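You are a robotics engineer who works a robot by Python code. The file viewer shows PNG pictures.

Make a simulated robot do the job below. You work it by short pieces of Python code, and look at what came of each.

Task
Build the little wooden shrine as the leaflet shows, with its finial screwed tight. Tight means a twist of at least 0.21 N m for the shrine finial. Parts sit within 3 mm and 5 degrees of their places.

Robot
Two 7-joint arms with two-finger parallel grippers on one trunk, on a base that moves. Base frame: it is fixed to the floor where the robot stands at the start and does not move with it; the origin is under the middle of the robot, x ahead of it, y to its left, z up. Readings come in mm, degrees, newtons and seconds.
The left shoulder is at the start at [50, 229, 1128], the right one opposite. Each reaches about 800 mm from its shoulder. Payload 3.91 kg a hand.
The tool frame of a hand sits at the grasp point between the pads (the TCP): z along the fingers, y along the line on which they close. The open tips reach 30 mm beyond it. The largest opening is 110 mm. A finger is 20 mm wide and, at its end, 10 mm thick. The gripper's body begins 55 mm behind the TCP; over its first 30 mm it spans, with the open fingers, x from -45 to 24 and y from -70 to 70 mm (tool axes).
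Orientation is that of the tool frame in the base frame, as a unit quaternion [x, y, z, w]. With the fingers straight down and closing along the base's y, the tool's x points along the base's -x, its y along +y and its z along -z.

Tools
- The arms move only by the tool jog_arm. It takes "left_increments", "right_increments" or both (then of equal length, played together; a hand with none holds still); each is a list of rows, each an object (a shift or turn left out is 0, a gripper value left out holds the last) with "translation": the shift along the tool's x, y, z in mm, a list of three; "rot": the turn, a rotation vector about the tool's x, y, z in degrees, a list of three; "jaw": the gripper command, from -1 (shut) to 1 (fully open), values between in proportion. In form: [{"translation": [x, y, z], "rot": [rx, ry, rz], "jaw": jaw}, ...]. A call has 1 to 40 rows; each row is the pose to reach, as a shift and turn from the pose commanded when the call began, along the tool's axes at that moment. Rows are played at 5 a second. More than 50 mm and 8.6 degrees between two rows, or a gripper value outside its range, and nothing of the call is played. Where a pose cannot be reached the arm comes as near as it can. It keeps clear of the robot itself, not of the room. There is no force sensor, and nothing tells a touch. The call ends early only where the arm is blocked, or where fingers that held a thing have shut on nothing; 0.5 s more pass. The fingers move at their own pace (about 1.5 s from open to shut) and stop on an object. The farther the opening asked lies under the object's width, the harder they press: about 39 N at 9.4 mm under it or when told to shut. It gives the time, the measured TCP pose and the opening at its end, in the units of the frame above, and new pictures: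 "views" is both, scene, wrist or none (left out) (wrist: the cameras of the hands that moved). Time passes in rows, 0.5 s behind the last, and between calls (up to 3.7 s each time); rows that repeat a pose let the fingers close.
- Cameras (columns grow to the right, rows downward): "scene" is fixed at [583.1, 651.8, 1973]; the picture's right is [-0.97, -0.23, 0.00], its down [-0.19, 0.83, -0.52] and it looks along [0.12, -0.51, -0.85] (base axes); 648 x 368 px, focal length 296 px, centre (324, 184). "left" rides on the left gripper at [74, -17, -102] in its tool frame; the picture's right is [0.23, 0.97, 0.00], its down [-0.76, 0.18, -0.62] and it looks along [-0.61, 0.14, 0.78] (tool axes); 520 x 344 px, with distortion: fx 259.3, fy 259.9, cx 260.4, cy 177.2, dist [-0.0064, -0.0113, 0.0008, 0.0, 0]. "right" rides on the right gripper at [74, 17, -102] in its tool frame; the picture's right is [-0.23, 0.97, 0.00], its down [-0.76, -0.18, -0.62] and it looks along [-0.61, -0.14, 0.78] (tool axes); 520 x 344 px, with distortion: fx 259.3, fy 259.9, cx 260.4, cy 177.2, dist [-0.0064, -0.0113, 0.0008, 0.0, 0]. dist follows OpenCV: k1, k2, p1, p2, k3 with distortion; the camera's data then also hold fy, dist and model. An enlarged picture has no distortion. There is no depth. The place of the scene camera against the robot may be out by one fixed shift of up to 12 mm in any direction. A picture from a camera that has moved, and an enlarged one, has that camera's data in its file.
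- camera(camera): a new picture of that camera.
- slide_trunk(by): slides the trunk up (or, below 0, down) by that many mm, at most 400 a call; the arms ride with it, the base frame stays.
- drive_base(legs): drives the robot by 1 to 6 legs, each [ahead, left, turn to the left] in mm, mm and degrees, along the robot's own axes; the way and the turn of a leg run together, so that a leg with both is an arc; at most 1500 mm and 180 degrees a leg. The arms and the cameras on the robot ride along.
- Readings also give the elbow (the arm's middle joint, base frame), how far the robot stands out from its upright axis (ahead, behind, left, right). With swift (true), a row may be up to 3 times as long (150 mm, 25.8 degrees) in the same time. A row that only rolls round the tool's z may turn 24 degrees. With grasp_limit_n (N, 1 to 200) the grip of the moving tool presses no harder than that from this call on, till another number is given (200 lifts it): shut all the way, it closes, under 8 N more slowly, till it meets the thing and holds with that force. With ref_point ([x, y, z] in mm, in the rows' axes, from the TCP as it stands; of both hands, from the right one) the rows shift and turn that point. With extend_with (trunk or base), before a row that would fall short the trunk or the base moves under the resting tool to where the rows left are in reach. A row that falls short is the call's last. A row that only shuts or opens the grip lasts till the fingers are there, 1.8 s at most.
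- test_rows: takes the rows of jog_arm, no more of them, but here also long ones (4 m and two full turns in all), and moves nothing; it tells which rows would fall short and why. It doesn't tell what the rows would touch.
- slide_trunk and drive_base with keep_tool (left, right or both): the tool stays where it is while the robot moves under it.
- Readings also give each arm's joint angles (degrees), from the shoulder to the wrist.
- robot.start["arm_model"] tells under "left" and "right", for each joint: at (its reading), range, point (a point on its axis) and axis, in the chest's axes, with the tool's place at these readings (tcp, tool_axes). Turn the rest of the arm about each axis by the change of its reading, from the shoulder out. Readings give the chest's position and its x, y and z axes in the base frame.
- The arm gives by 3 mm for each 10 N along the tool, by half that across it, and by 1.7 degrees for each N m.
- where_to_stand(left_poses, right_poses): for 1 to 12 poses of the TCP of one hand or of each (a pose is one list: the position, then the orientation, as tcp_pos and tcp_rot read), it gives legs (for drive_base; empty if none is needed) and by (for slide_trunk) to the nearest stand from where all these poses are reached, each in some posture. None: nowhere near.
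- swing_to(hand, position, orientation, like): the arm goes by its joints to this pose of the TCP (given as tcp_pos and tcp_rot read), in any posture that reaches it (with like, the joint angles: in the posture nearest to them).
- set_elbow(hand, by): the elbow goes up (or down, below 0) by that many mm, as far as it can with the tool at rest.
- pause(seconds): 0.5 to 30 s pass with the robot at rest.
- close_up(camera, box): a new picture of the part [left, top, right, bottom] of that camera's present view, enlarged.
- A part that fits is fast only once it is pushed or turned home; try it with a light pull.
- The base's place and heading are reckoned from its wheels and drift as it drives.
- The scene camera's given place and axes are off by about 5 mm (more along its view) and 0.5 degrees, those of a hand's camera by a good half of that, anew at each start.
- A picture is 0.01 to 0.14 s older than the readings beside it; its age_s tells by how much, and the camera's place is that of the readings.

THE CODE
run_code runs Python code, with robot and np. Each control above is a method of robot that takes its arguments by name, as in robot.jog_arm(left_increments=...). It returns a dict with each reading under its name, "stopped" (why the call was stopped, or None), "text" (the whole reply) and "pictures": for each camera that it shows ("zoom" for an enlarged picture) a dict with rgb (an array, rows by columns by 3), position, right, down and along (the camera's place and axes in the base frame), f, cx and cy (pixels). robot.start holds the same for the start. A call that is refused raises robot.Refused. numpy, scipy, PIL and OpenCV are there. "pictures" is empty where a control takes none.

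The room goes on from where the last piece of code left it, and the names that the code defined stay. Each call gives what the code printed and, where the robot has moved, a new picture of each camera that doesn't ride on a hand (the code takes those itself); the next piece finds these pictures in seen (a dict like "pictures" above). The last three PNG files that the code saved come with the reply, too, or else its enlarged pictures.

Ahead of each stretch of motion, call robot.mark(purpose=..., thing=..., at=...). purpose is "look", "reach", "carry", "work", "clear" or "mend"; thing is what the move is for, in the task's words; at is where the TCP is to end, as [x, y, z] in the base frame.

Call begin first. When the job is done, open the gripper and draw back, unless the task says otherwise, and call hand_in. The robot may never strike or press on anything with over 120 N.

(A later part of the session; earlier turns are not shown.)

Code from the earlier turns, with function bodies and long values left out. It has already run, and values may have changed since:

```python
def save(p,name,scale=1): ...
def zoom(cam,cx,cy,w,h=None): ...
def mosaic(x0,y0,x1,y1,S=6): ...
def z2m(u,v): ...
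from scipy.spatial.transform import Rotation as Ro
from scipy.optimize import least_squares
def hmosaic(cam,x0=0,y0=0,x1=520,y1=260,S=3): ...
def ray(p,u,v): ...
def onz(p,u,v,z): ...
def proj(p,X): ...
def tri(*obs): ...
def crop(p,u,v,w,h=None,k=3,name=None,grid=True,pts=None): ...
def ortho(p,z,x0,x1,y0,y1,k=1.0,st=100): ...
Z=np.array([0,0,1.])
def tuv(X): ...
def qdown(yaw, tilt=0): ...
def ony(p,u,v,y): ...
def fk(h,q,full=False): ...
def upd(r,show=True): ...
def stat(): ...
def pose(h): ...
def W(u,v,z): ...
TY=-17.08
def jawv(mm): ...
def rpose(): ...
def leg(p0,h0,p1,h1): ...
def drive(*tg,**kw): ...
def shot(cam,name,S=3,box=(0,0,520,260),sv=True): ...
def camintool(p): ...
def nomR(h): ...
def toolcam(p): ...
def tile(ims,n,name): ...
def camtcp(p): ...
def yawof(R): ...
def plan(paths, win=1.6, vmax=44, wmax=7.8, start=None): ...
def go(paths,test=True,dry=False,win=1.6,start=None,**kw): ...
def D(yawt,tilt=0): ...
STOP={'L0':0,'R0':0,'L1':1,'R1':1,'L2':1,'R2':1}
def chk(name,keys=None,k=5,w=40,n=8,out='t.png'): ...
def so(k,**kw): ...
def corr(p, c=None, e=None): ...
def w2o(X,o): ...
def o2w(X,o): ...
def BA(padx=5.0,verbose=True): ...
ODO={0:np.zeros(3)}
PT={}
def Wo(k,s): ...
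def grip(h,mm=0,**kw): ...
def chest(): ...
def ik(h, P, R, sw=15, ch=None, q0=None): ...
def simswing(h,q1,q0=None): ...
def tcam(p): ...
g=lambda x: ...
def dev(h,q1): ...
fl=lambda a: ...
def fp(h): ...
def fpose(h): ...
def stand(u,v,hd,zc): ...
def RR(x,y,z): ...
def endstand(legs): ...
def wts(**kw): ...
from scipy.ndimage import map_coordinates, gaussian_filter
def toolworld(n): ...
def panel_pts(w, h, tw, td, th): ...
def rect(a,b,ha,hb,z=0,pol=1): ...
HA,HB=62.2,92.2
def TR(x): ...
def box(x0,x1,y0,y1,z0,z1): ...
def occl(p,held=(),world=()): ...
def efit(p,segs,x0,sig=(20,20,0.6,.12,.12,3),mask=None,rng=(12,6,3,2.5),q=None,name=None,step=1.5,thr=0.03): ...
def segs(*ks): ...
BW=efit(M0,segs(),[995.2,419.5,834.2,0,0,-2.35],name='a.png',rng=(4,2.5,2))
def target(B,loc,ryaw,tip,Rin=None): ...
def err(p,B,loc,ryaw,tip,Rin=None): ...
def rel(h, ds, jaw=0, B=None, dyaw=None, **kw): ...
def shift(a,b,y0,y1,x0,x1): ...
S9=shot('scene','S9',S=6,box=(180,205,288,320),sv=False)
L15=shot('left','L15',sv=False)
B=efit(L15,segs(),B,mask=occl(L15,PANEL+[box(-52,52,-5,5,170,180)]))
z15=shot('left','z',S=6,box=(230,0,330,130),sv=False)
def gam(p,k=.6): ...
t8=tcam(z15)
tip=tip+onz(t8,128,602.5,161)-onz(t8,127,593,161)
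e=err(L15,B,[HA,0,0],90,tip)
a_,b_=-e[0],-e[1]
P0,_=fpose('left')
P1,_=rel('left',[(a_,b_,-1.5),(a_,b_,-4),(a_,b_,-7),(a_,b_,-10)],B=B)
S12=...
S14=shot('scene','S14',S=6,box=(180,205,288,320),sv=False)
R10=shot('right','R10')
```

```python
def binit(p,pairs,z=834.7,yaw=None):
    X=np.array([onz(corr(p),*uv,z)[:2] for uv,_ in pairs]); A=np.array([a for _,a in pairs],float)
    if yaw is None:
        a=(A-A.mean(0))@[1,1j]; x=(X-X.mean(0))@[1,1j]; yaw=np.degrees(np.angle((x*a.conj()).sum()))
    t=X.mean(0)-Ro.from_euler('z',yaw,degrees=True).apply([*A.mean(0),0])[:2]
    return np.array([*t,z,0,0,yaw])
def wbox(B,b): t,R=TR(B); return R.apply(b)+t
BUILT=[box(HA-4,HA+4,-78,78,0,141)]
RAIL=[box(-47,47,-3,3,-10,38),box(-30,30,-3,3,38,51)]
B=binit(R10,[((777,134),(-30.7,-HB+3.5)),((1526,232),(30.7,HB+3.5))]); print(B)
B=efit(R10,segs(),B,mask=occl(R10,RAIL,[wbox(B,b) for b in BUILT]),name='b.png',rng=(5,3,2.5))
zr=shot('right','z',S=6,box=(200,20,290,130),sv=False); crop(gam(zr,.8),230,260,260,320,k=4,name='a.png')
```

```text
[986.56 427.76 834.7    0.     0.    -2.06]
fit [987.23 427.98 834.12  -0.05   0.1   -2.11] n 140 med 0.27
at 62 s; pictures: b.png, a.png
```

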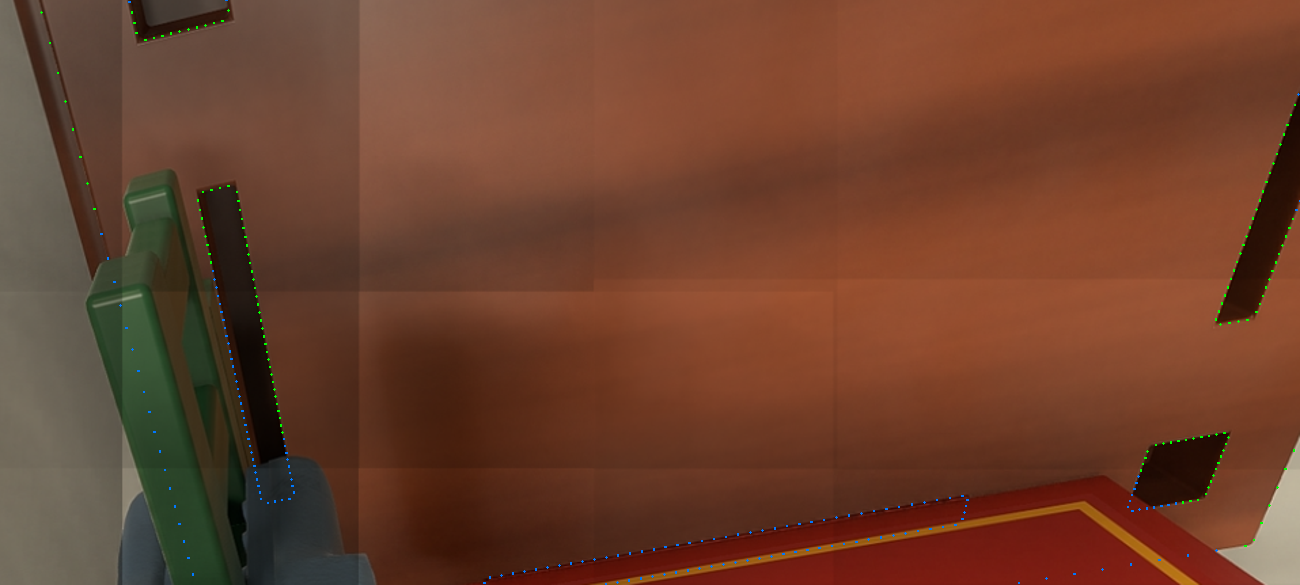

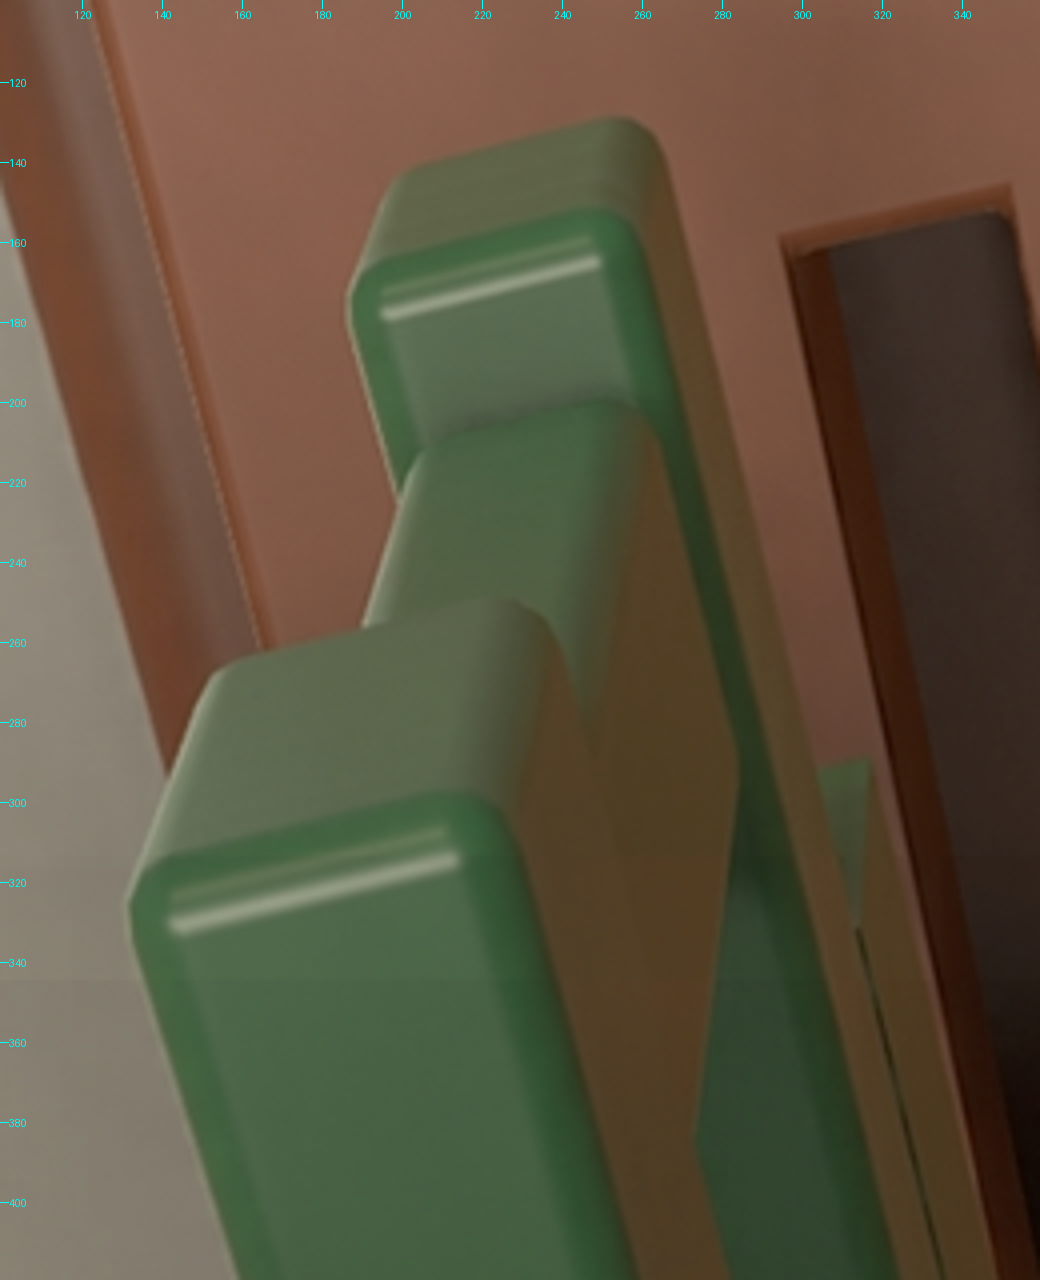

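```python
tr_=tcam(zr)
print(onz(tr_,317,289,51),onz(tr_,313.5,331,38),onz(tr_,263,126,38),onz(tr_,198,142,38),onz(tr_,127,325,-9.9),onz(tr_,226,301,-9.9))
c=onz(tr_,317,289,51); tip=np.array([c[0]-29.9,c[1]-2.8,51]); print(tip)
err(R10,B,[0,-HB,0],0,tip)
```

```text
[29.57  2.97 51.  ] [29.71  2.95 38.  ] [46.48  2.94 38.  ] [46.54 -2.58 38.  ] [46.61 -2.88 -9.9 ] [46.59  3.1  -9.9 ]
[-0.33  0.17 51.  ]
tip error (a,b,z) [ 0.17 -1.95 49.56] yaw err 1.53 tilt [ 0.02 -0.07]
at 62 s; pictures: none, as the robot has not moved
```

```python
def look(h,B,held,loc,ryaw,tip,name=None,Rin=None,ks=(),rng=(12,6,3,2.5)):
    p=shot(h,'last',sv=False); B=B.copy(); B[3:5]=0
    B=efit(p,segs(*ks),B,mask=occl(p,held,[wbox(B,b) for b in BUILT]),name=name,rng=rng); e=err(p,B,loc,ryaw,tip,Rin); return p,B,e
def hover(h,p,B,loc,ryaw,tip,zh=3,Rin=None,up=15):
    P,R=target(B,np.array(loc)+[0,0,zh],ryaw,tip,Rin)
    return go({h:[dict(P=P+[0,0,up],R=R,jaw=0,v=28),dict(P=P,v=9)]},start={h:camtcp(p)})
loc=np.array([0,-HB,0])
hover('right',R10,B,loc,0,tip)
p,B,e=look('right',B,RAIL,loc,0,tip,'b.png'); save(p,'a.png')
```

```text
rows 5
t 63.6 stopped None robot [338.4, 446.2, 8.4] uv [ 190.45  526.56 1128.1 ] out [672.0, 295.0, 343.0, 381.0]
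  left [ 732.9  504.3 1092.2] uv [552.46 697.32] yaw 98.51 zdir(deg) [-0.31 -0.19] gap 36.1 q [112.3, 15.0, -88.5, 93.7, -67.6, 95.7, -9.8] elb uv [ 362.35  929.94 1244.6 ]
  right [984.6 335.7 888.1] uv [842.58 610.08] yaw -2.06 zdir(deg) [0.   0.11] gap 5.1 q [89.2, 19.7, -101.1, 45.6, -82.5, 81.4, -144.2] elb uv [ 639.62  392.89 1119.5 ]
fit [987.03 427.64 834.12  -0.    -0.    -2.29] n 25 med 0.00
tip error (a,b,z) [-0.17  1.63  2.17] yaw err 0.33 tilt [0.01 0.08]
at 64 s; pictures: scene, b.png, a.png
```

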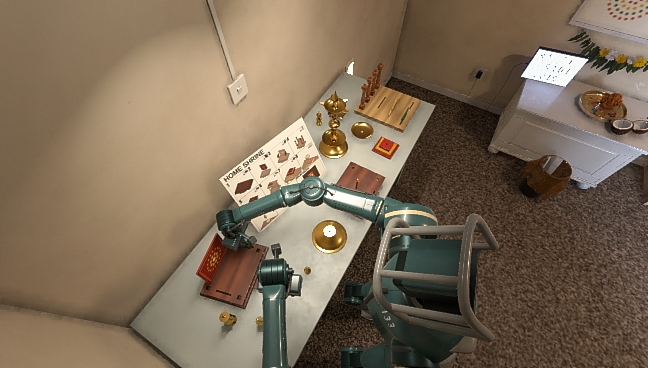

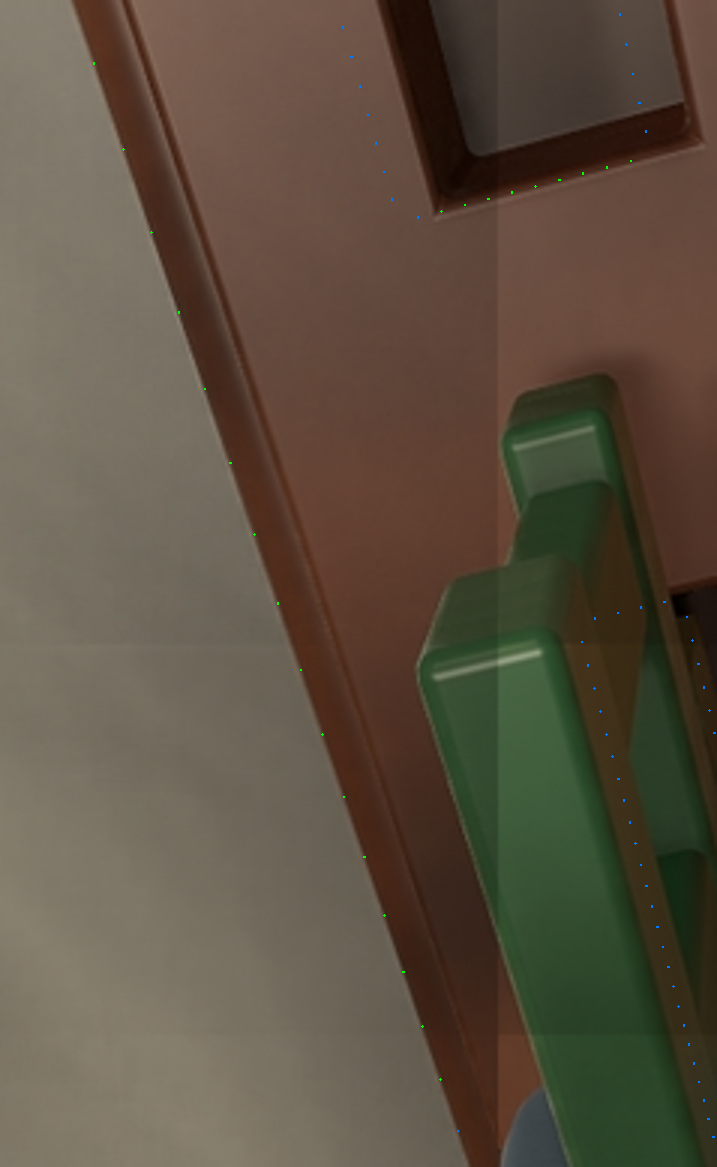

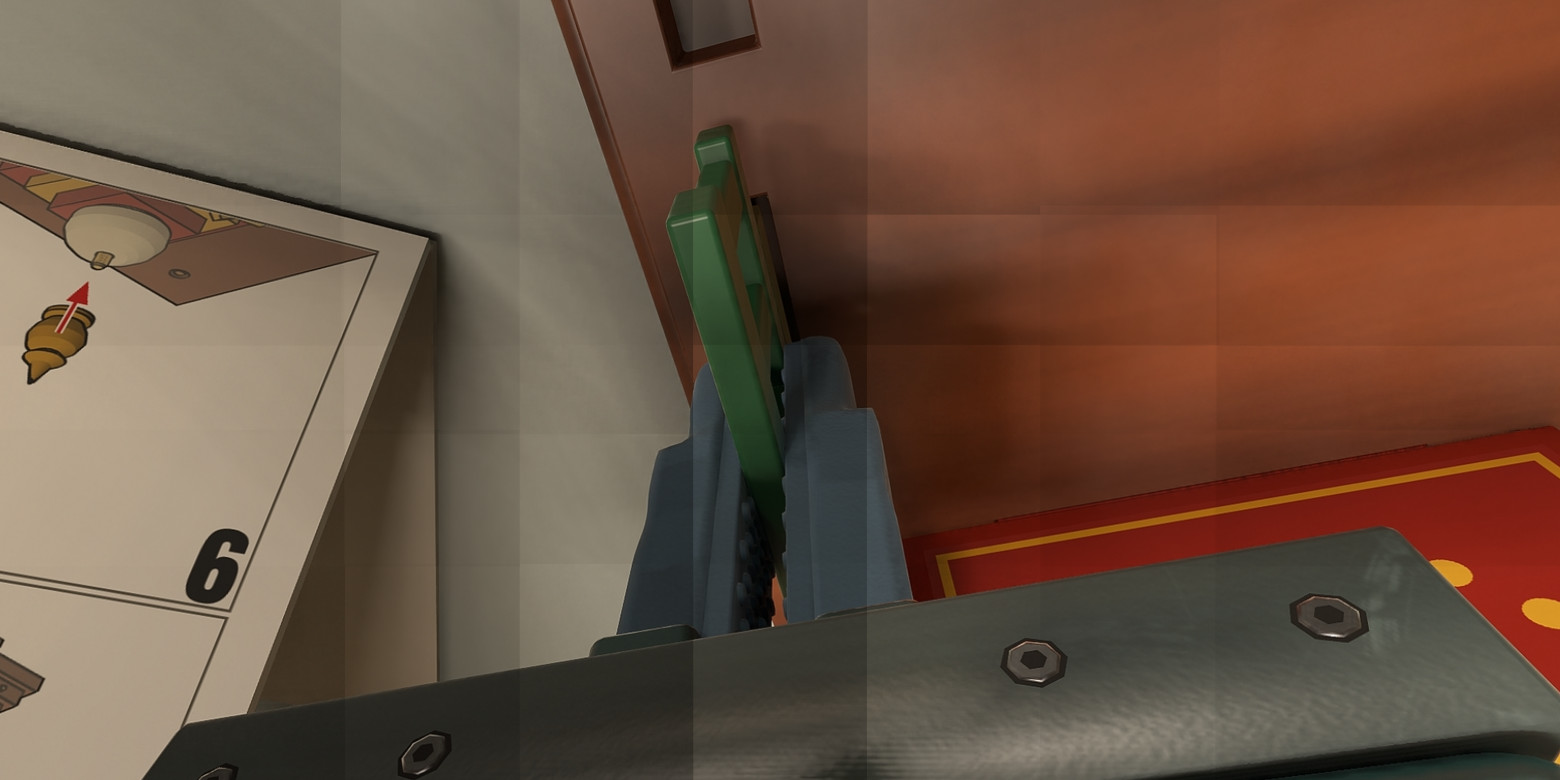

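```python
def coarse(p,sg,x0,mask,r=5,st=.4,q=None):
    q=q or corr(p); I=np.log(gaussian_filter(p['rgb'].astype(np.float32).mean(-1),1.2)+12); H,Wd=I.shape
    A=[];N=[]
    for a,b,pol in sg:
        if pol==0: continue
        L=np.linalg.norm(b-a); d=(b-a)/L
        for s in np.linspace(min(1,L/2),L-min(1,L/2),int(np.clip(L/1.5,1,15))): A.append(a+d*s); N.append(np.cross(d,Z)*pol)
    A=np.array(A);N=np.array(N); t,R=TR(x0); Ao=R.apply(A+N*.6)+t; Ai=R.apply(A-N*.6)+t; best=(-1e9,0,0)
    for dx in np.arange(-r,r+.01,st):
        for dy in np.arange(-r,r+.01,st):
            uo=proj(q,Ao+[dx,dy,0]); ui=proj(q,Ai+[dx,dy,0]); u=(uo+ui)/2
            ok=(u[:,0]>3)&(u[:,0]<Wd-4)&(u[:,1]>3)&(u[:,1]<H-4); ok&=mask[np.clip(u[:,1],0,H-1).astype(int),np.clip(u[:,0],0,Wd-1).astype(int)]==0
            s=np.clip(map_coordinates(I,uo[ok].T[::-1],order=1,mode='nearest')-map_coordinates(I,ui[ok].T[::-1],order=1,mode='nearest'),-.5,.5).sum()
            if s>best[0]: best=(s,dx,dy)
    x=np.array(x0,float); x[:2]+=best[1:]; return x
def refit(p,B,held,name=None,ks=(),r=5):
    B=B.copy(); B[3:5]=0; B[2]=834.7; m=occl(p,held,[wbox(B,b) for b in BUILT])
    B=coarse(p,segs(*ks),B,m,r=r,st=.4 if r<8 else .8); m=occl(p,held,[wbox(B,b) for b in BUILT])
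    return efit(p,segs(*ks),B,sig=(20,20,1.0,.12,.12,3),mask=m,name=name,rng=(6,3,2.5))
def look(h,B,held,loc,ryaw,tip,name=None,Rin=None,ks=(),r=5):
    p=shot(h,'last',sv=False); B=refit(p,B,held,name,ks,r); e=err(p,B,loc,ryaw,tip,Rin); return p,B,e
B=refit(p,B,[],'b.png'); e=err(p,B,loc,0,tip)
zr=shot('right','z',S=6,box=(200,20,290,130),sv=False); crop(gam(zr,.7),330,400,160,340,k=3,name='a.png')
```

```text
fit [987.89 430.12 834.18   0.01  -0.    -2.78] n 59 med 0.20
tip error (a,b,z) [-0.14 -0.89  2.13] yaw err 0.81 tilt [0.01 0.08]
at 64 s; pictures: b.png, a.png
```

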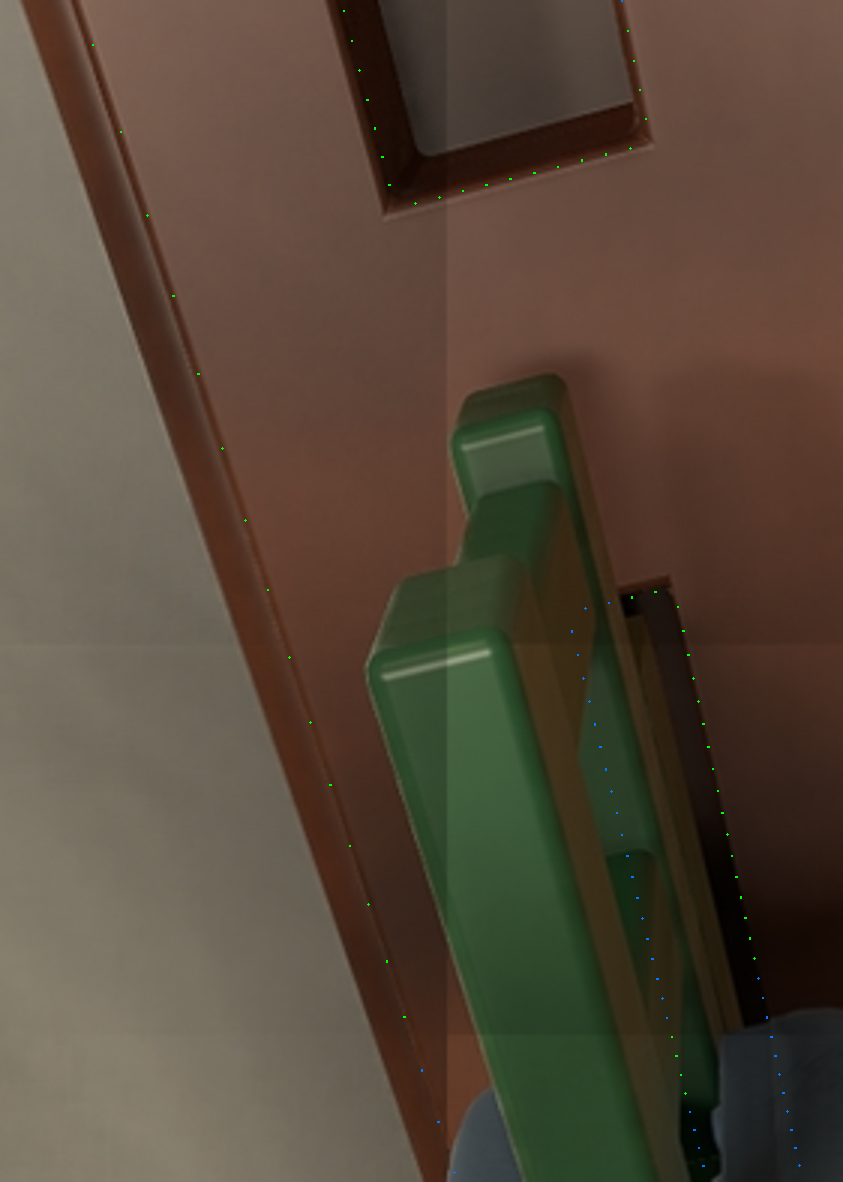

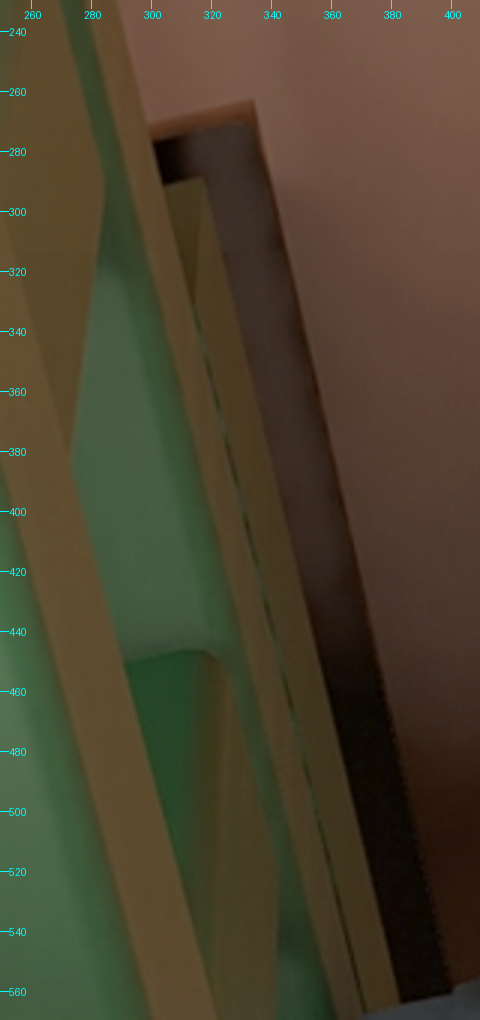

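```python
tr_=tcam(zr); s0,s1,t0,t1=onz(tr_,334,263,53.1),onz(tr_,400,555,53.1),onz(tr_,317.5,289,51),onz(tr_,383,563,51); print(s0,s1,t0,t1)
a_=-((s0-t0)[0]-0.75); b_=((s0-t0)[1]+(s1-t1)[1])/2-0.65; print(a_,b_)
P0,_=fp('right')
P1,_=rel('right',[(a_,b_,-.5),(a_,b_,-2.5),(a_,b_,-5),(a_,b_,-8)],B=B)
p,B2,e=look('right',B,[],loc,0,tip,ks=('f-','s-'))
zr=shot('right','z',S=6,box=(200,20,290,130),sv=False); crop(gam(zr,.7),280,350,260,440,k=2,name='a.png')
```

```text
[30.93  4.94 53.1 ] [ 0.48  4.77 53.1 ] [29.56  3.01 51.  ] [ 0.96  2.98 51.  ]
-0.6263464337659883 1.2063946901596903
right P [983.74 336.31 887.69] uv [841.58 610.41] yaw -2.00 tilt [0.01 0.09]
t 64.8 stopped None gap 5.1
right P [984.13 336.46 880.19] uv [841.91 610.66] yaw -1.97 tilt [-0.04  0.06]
fit [986.33 429.83 834.25   0.01  -0.    -1.35] n 51 med 0.53
tip error (a,b,z) [-0.21 -0.4  -4.85] yaw err -0.56 tilt [-0.07  0.1 ]
at 65 s; pictures: scene, a.png
```

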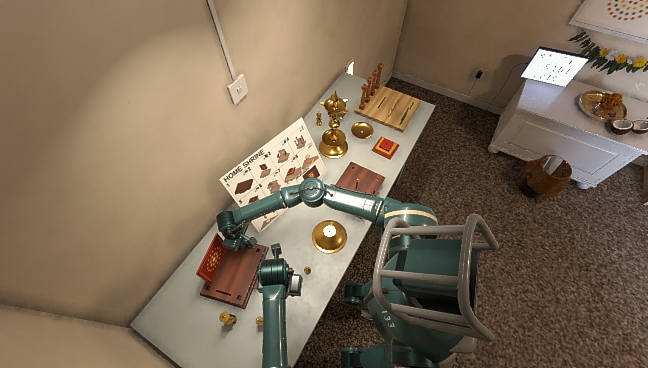

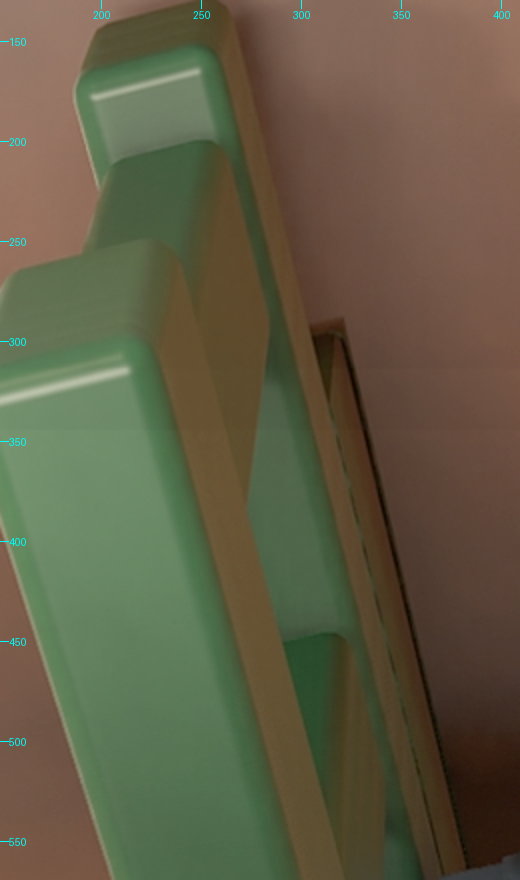

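```python
robot.mark(purpose='work',thing='side rail',at=[984,336,872])
P2,_=rel('right',[(0,0,-5),(0,0,-10),(0,0,-13.5)],B=B)
za=shot('right','z',S=6,box=(200,20,290,130),sv=False)
over=13.5-(P1[2]-P2[2]); print(over)
P3,_=rel('right',[(0,0,over*.6),(0,0,over+1.5)],B=B)
zb=shot('right','z',S=6,box=(200,20,290,130),sv=False)
tile([crop(gam(q,.7),280,300,200,380,k=3) for q in (za,zb)],2,'t.png')
```

```text
t 65.5 stopped None gap 5.1
right P [984.81 337.13 872.99] uv [842.36 611.51] yaw -1.88 tilt [-0.15  0.02]
6.3018708627919295
t 66.3 stopped None gap 5.1
right P [984.74 336.83 873.46] uv [842.38 611.2 ] yaw -1.92 tilt [-0.04  0.04]
at 66 s; pictures: scene, t.png
```

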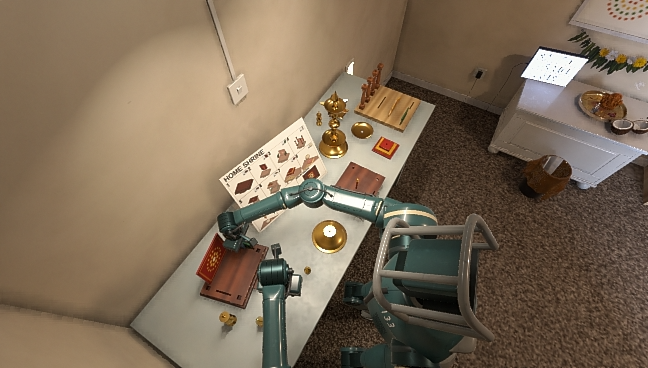

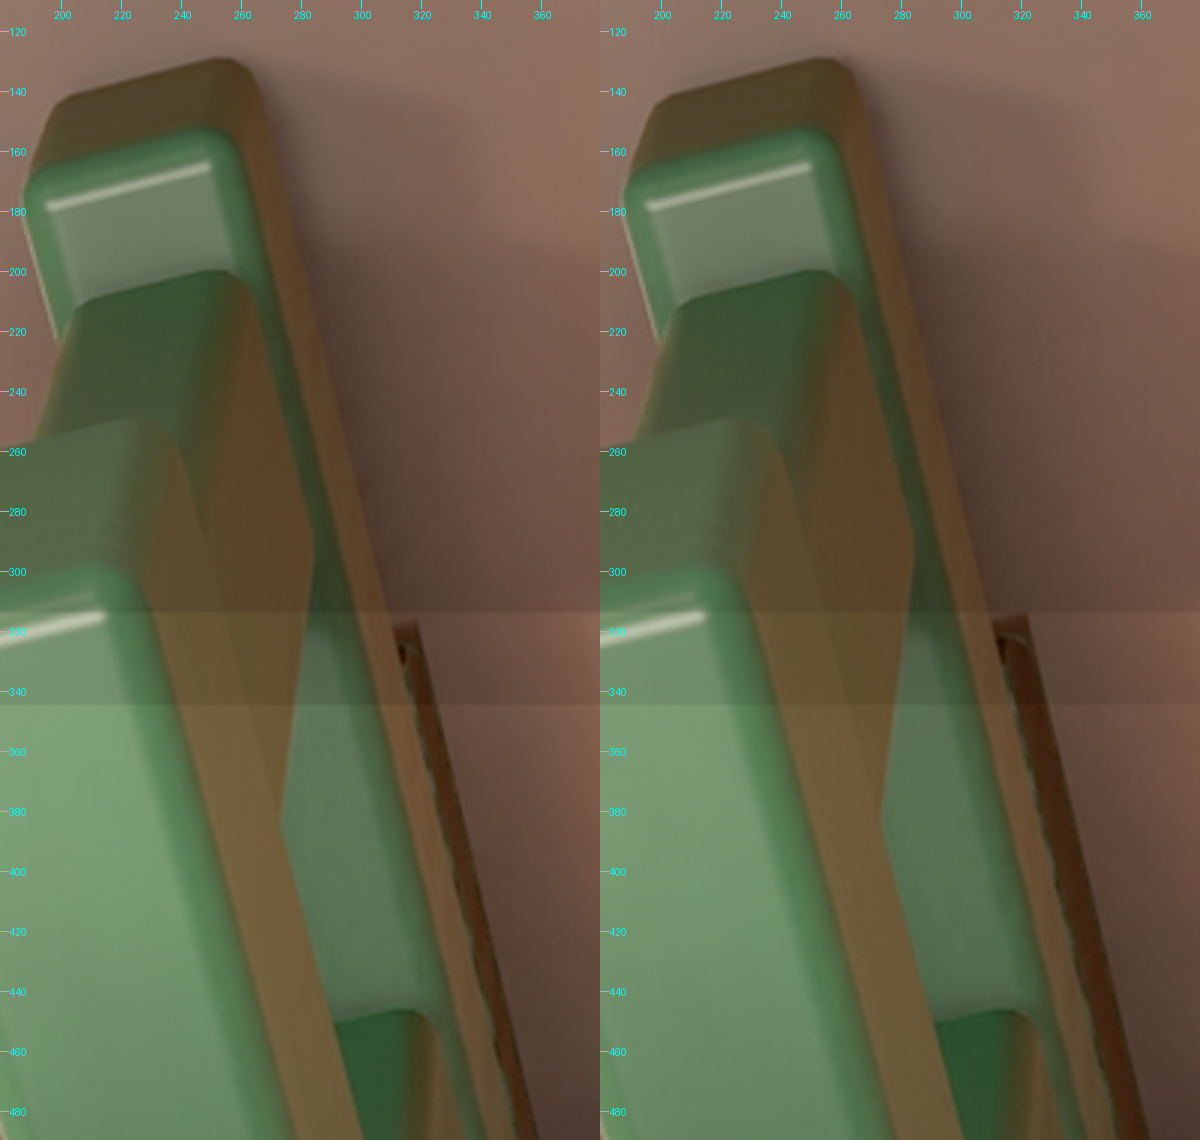

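```python
robot.mark(purpose='clear',thing='side rail',at=fl(RR(410,-220,1060)))
rel('right',[(0,0,-1)]*3,jaw=[0,42,42],B=B)
go({'right':[dict(d=[-8,0,70],jaw=42),dict(P=RR(410,-220,1060),R=qdown(rpose()[1]))]})
BUILT.append(box(-47,47,-HB-3.5,-HB+3.5,0,48))
robot.mark(purpose='reach',thing='side rail and pillar',at=fl(W(567,-365,862)))
p_,h_=rpose(); lg=leg(p_,h_,W(185,-400,0),TY)
for s in (.25,.5,.75): print(endstand([np.array(lg)*s]))
```

```text
t 67.4 stopped None gap 42.3
right P [984.7  336.76 872.72] uv [842.36 611.12] yaw -1.92 tilt [-0.03 -0.02]
rows 9
t 69.8 stopped None robot [338.4, 446.2, 8.4] uv [ 189.19  526.9  1128.5 ] out [457.0, 295.0, 343.0, 526.0]
  left [ 733.   505.6 1092.7] uv [552.17 698.59] yaw 98.51 zdir(deg) [-0.31 -0.19] gap 36.1 q [112.4, 15.0, -88.5, 93.6, -67.6, 95.7, -9.8] elb uv [ 362.35  929.94 1244.6 ]
  right [ 773.8  290.3 1059.7] uv [654.41 504.77] yaw 8.15 zdir(deg) [0. 0.] gap 42.3 q [113.3, 52.5, -95.4, 110.8, -72.2, 97.1, -120.9] elb uv [ 604.31  210.89 1204.6 ]
[226.98 296.45  19.14]
[238.92  63.22  12.76]
[ 224.87 -169.89    6.38]
at 70 s; pictures: scene
```

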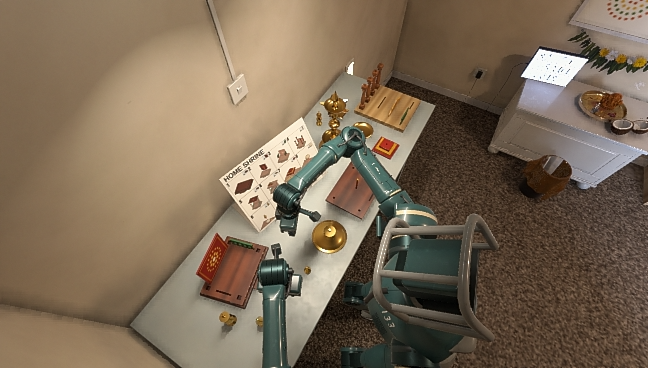

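```python
drive((175,370,0),(185,-400,0))
L16=shot('left','L16'); R11=shot('right','R11'); STOP.update(L16=5,R11=5)
S15=shot('scene','S15',S=6,box=(180,205,288,320),sv=False); crop(S15,330,380,460,580,k=2,name='s.png'); efit(S15,segs('f+','f-','s+','b-','b+'),BW,rng=(4,2.5,2))
```

```text
legs [[ -48.9  -151.14  -25.52]
 [  10.   -770.      0.  ]]
t 78.4 stopped None robot [72.7, -440.4, -16.5] uv [ 198.75 -402.37 1127.  ] out [457.0, 295.0, 343.0, 525.0]
  left [ 455.8 -554.3 1091.9] uv [ 598.5  -395.98] yaw 74.06 zdir(deg) [-0.41 -0.02] gap 36.1 q [112.4, 15.0, -88.5, 93.6, -67.6, 95.7, -9.8] elb uv [ 526.61 -109.25 1245.7 ]
  right [ 404.5 -766.2 1060.3] uv [ 611.7 -613.6] yaw -16.44 zdir(deg) [0.02 0.11] gap 42.3 q [113.2, 52.3, -95.4, 110.7, -72.1, 97.1, -120.9] elb uv [ 447.61 -858.92 1205.1 ]
fit [995.28 419.53 834.07   0.01  -0.01  -2.39] n 247 med 0.26
at 78 s; pictures: scene, L16.png, R11.png, s.png
```

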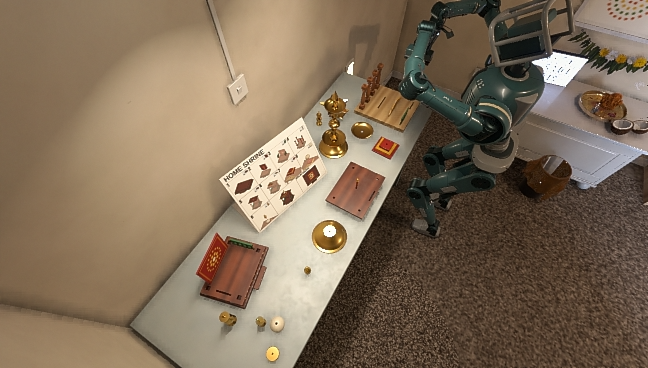

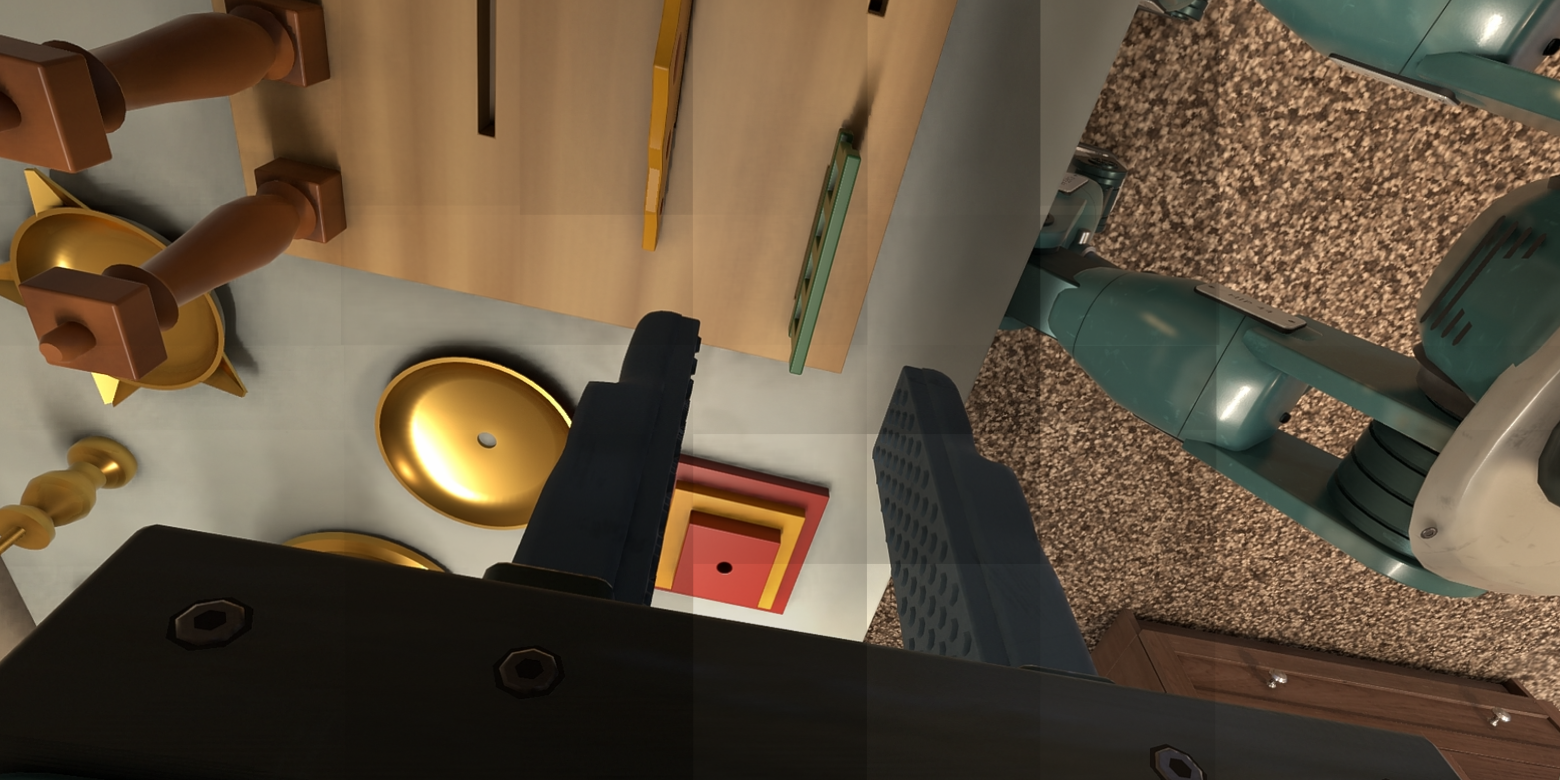

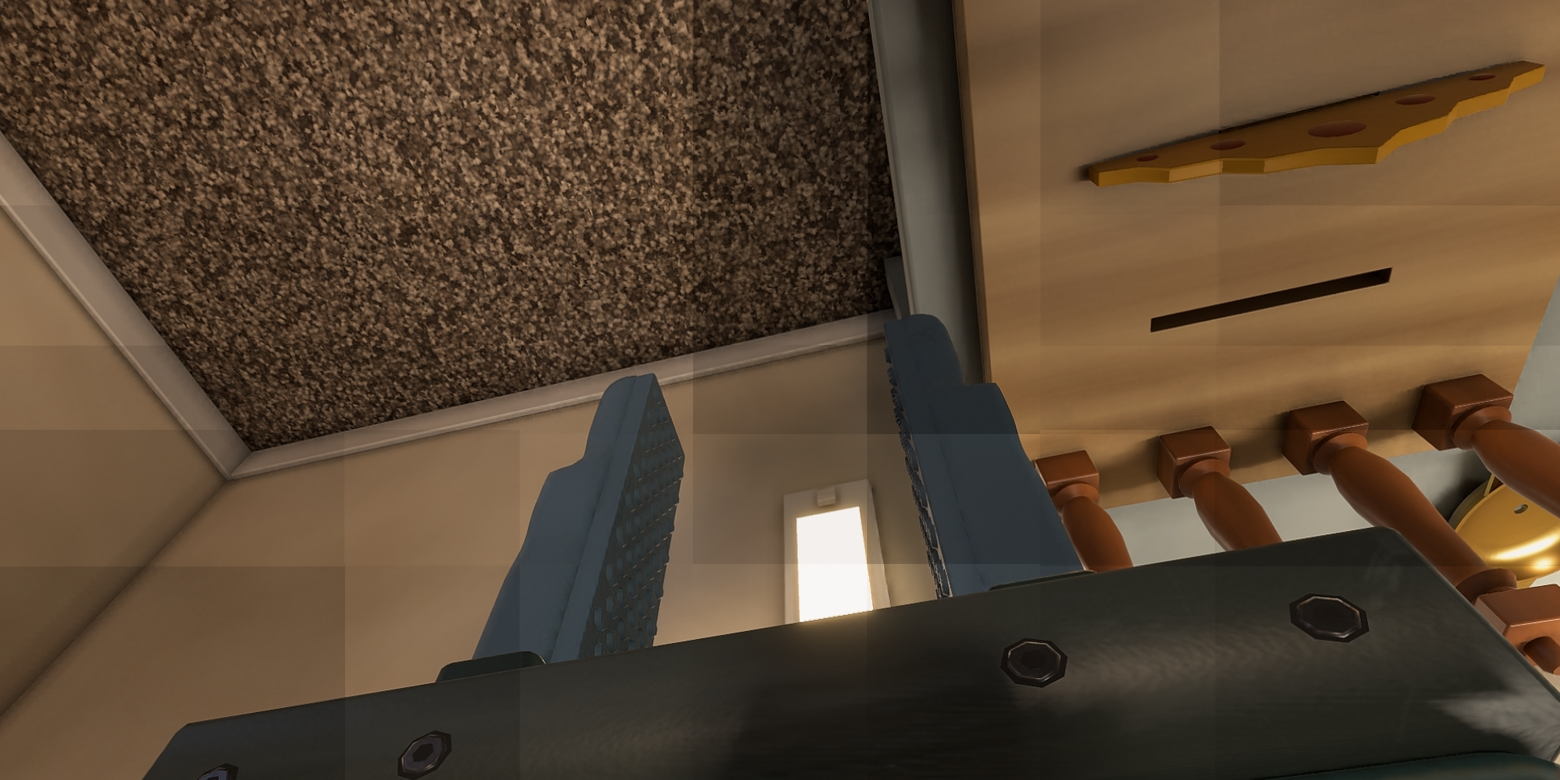

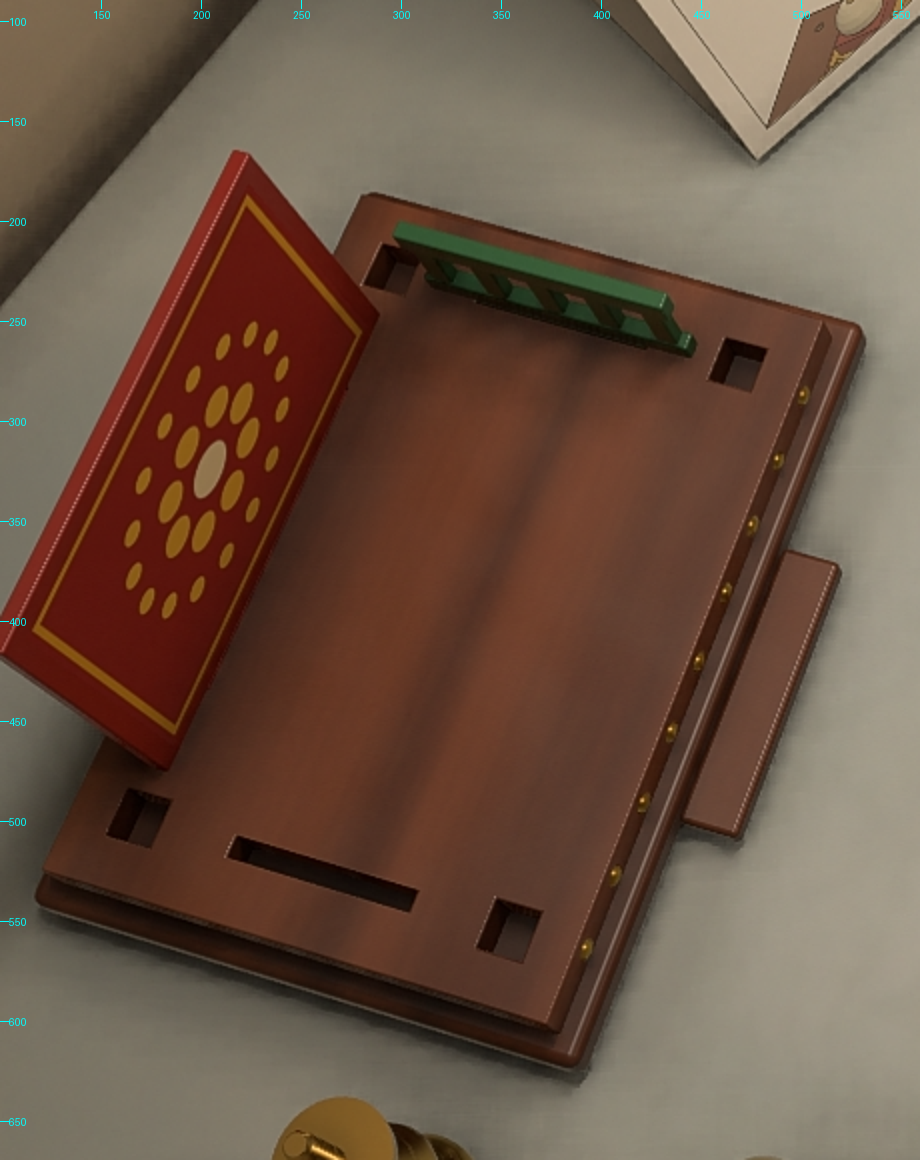

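```python
def localize(s,obs):
    f=lambda o: np.concatenate([proj(corr(p),w2o(PT[k],o))-uv for p,k,uv in obs])
    r=least_squares(f,np.zeros(3),loss='soft_l1',f_scale=2); ODO[s]=r.x; print('odo',r.x,'res',r.fun.round(1)); return r.x
localize(5,[(L16,'dish',(486.5,440)),(L16,'trf+',(841,373)),(L16,'stf-',(829,497)),(L16,'stf+',(783,614)),(R11,'cr-f',(1098,175)),(R11,'cr-b',(1100,187)),(R11,'star',(1521,509))])
ZR=PT['r1f-'][2]; ZT=PT['trf+'][2]; print(ZR,ZT,PT['p2peg'],PT['p2f+'])
cs=np.array([onz(corr(L16),*a,ZR) for a in [(849,151),(861,154),(790,373),(800,375)]]); print([tuv(c) for c in cs]); r2=cs.mean(0)
PT['p4peg']=2*PT['p3peg']-PT['p2peg']; PT['p1peg']=2*PT['p2peg']-PT['p3peg']
print(tuv(Wo('p1peg',5)),tuv(onz(corr(L16),51,349,PT['p2peg'][2])))
p4=Wo('p4peg',5); print(tuv(r2),tuv(p4)); ty=ODO[5][2]-0.2
go({'left':[dict(P=[r2[0],r2[1],925],R=D(90+ty),jaw=36)],'right':[dict(P=[p4[0],p4[1],1032],R=D(ty),jaw=42)]})
L17=shot('left','L17'); R12=shot('right','R12'); STOP.update(L17=5,R12=5); fp('left');fp('right')
```

```text
odo [ 4.   13.49  1.29] res [ 0.6  0.2 -0.2  1.1  0.8 -0.6 -0.2  0.   1.  -0.5 -0.2  2.1 -2.  -1.3]
870.8899317786406 822.9611040673399 [ 637.43 -609.26  985.15] [ 628.97 -593.25  973.02]
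[array([ 574.79, -401.48,  870.89]), array([ 570.05, -401.6 ,  870.89]), array([ 572.99, -306.38,  870.89]), array([ 568.33, -306.52,  870.89])]
[ 796.01 -317.19  985.21] [ 795.12 -318.13  985.15]
[ 571.54 -353.99  870.89] [ 798.92 -502.68  985.04]
rows 7
t 80.5 stopped None robot [72.6, -440.4, -16.5] uv [ 197.77 -403.62 1127.3 ] out [648.0, 295.0, 396.0, 341.0]
  left [ 443.5 -505.8  924.8] uv [ 572.5  -353.23] yaw 74.06 zdir(deg) [0.11 0.23] gap 36.1 q [97.7, 24.1, -100.7, 112.2, -86.4, 80.6, -2.6] elb uv [ 533.07  -60.82 1164.6 ]
  right [ 616.9 -714.5 1031.9] uv [ 799.55 -501.8 ] yaw -15.98 zdir(deg) [-0.11  0.02] gap 42.3 q [102.6, 12.1, -97.2, 49.6, -77.6, 94.8, -143.0] elb uv [ 555.37 -672.02 1194.6 ]
left P [ 443.61 -506.11  925.33] uv [ 572.7 -353.5] yaw 74.01 tilt [0.15 0.15]
right P [ 616.66 -714.68 1032.57] uv [ 799.36 -502.04] yaw -15.90 tilt [-0.14  0.09]
at 80 s; pictures: scene, L17.png, R12.png
```

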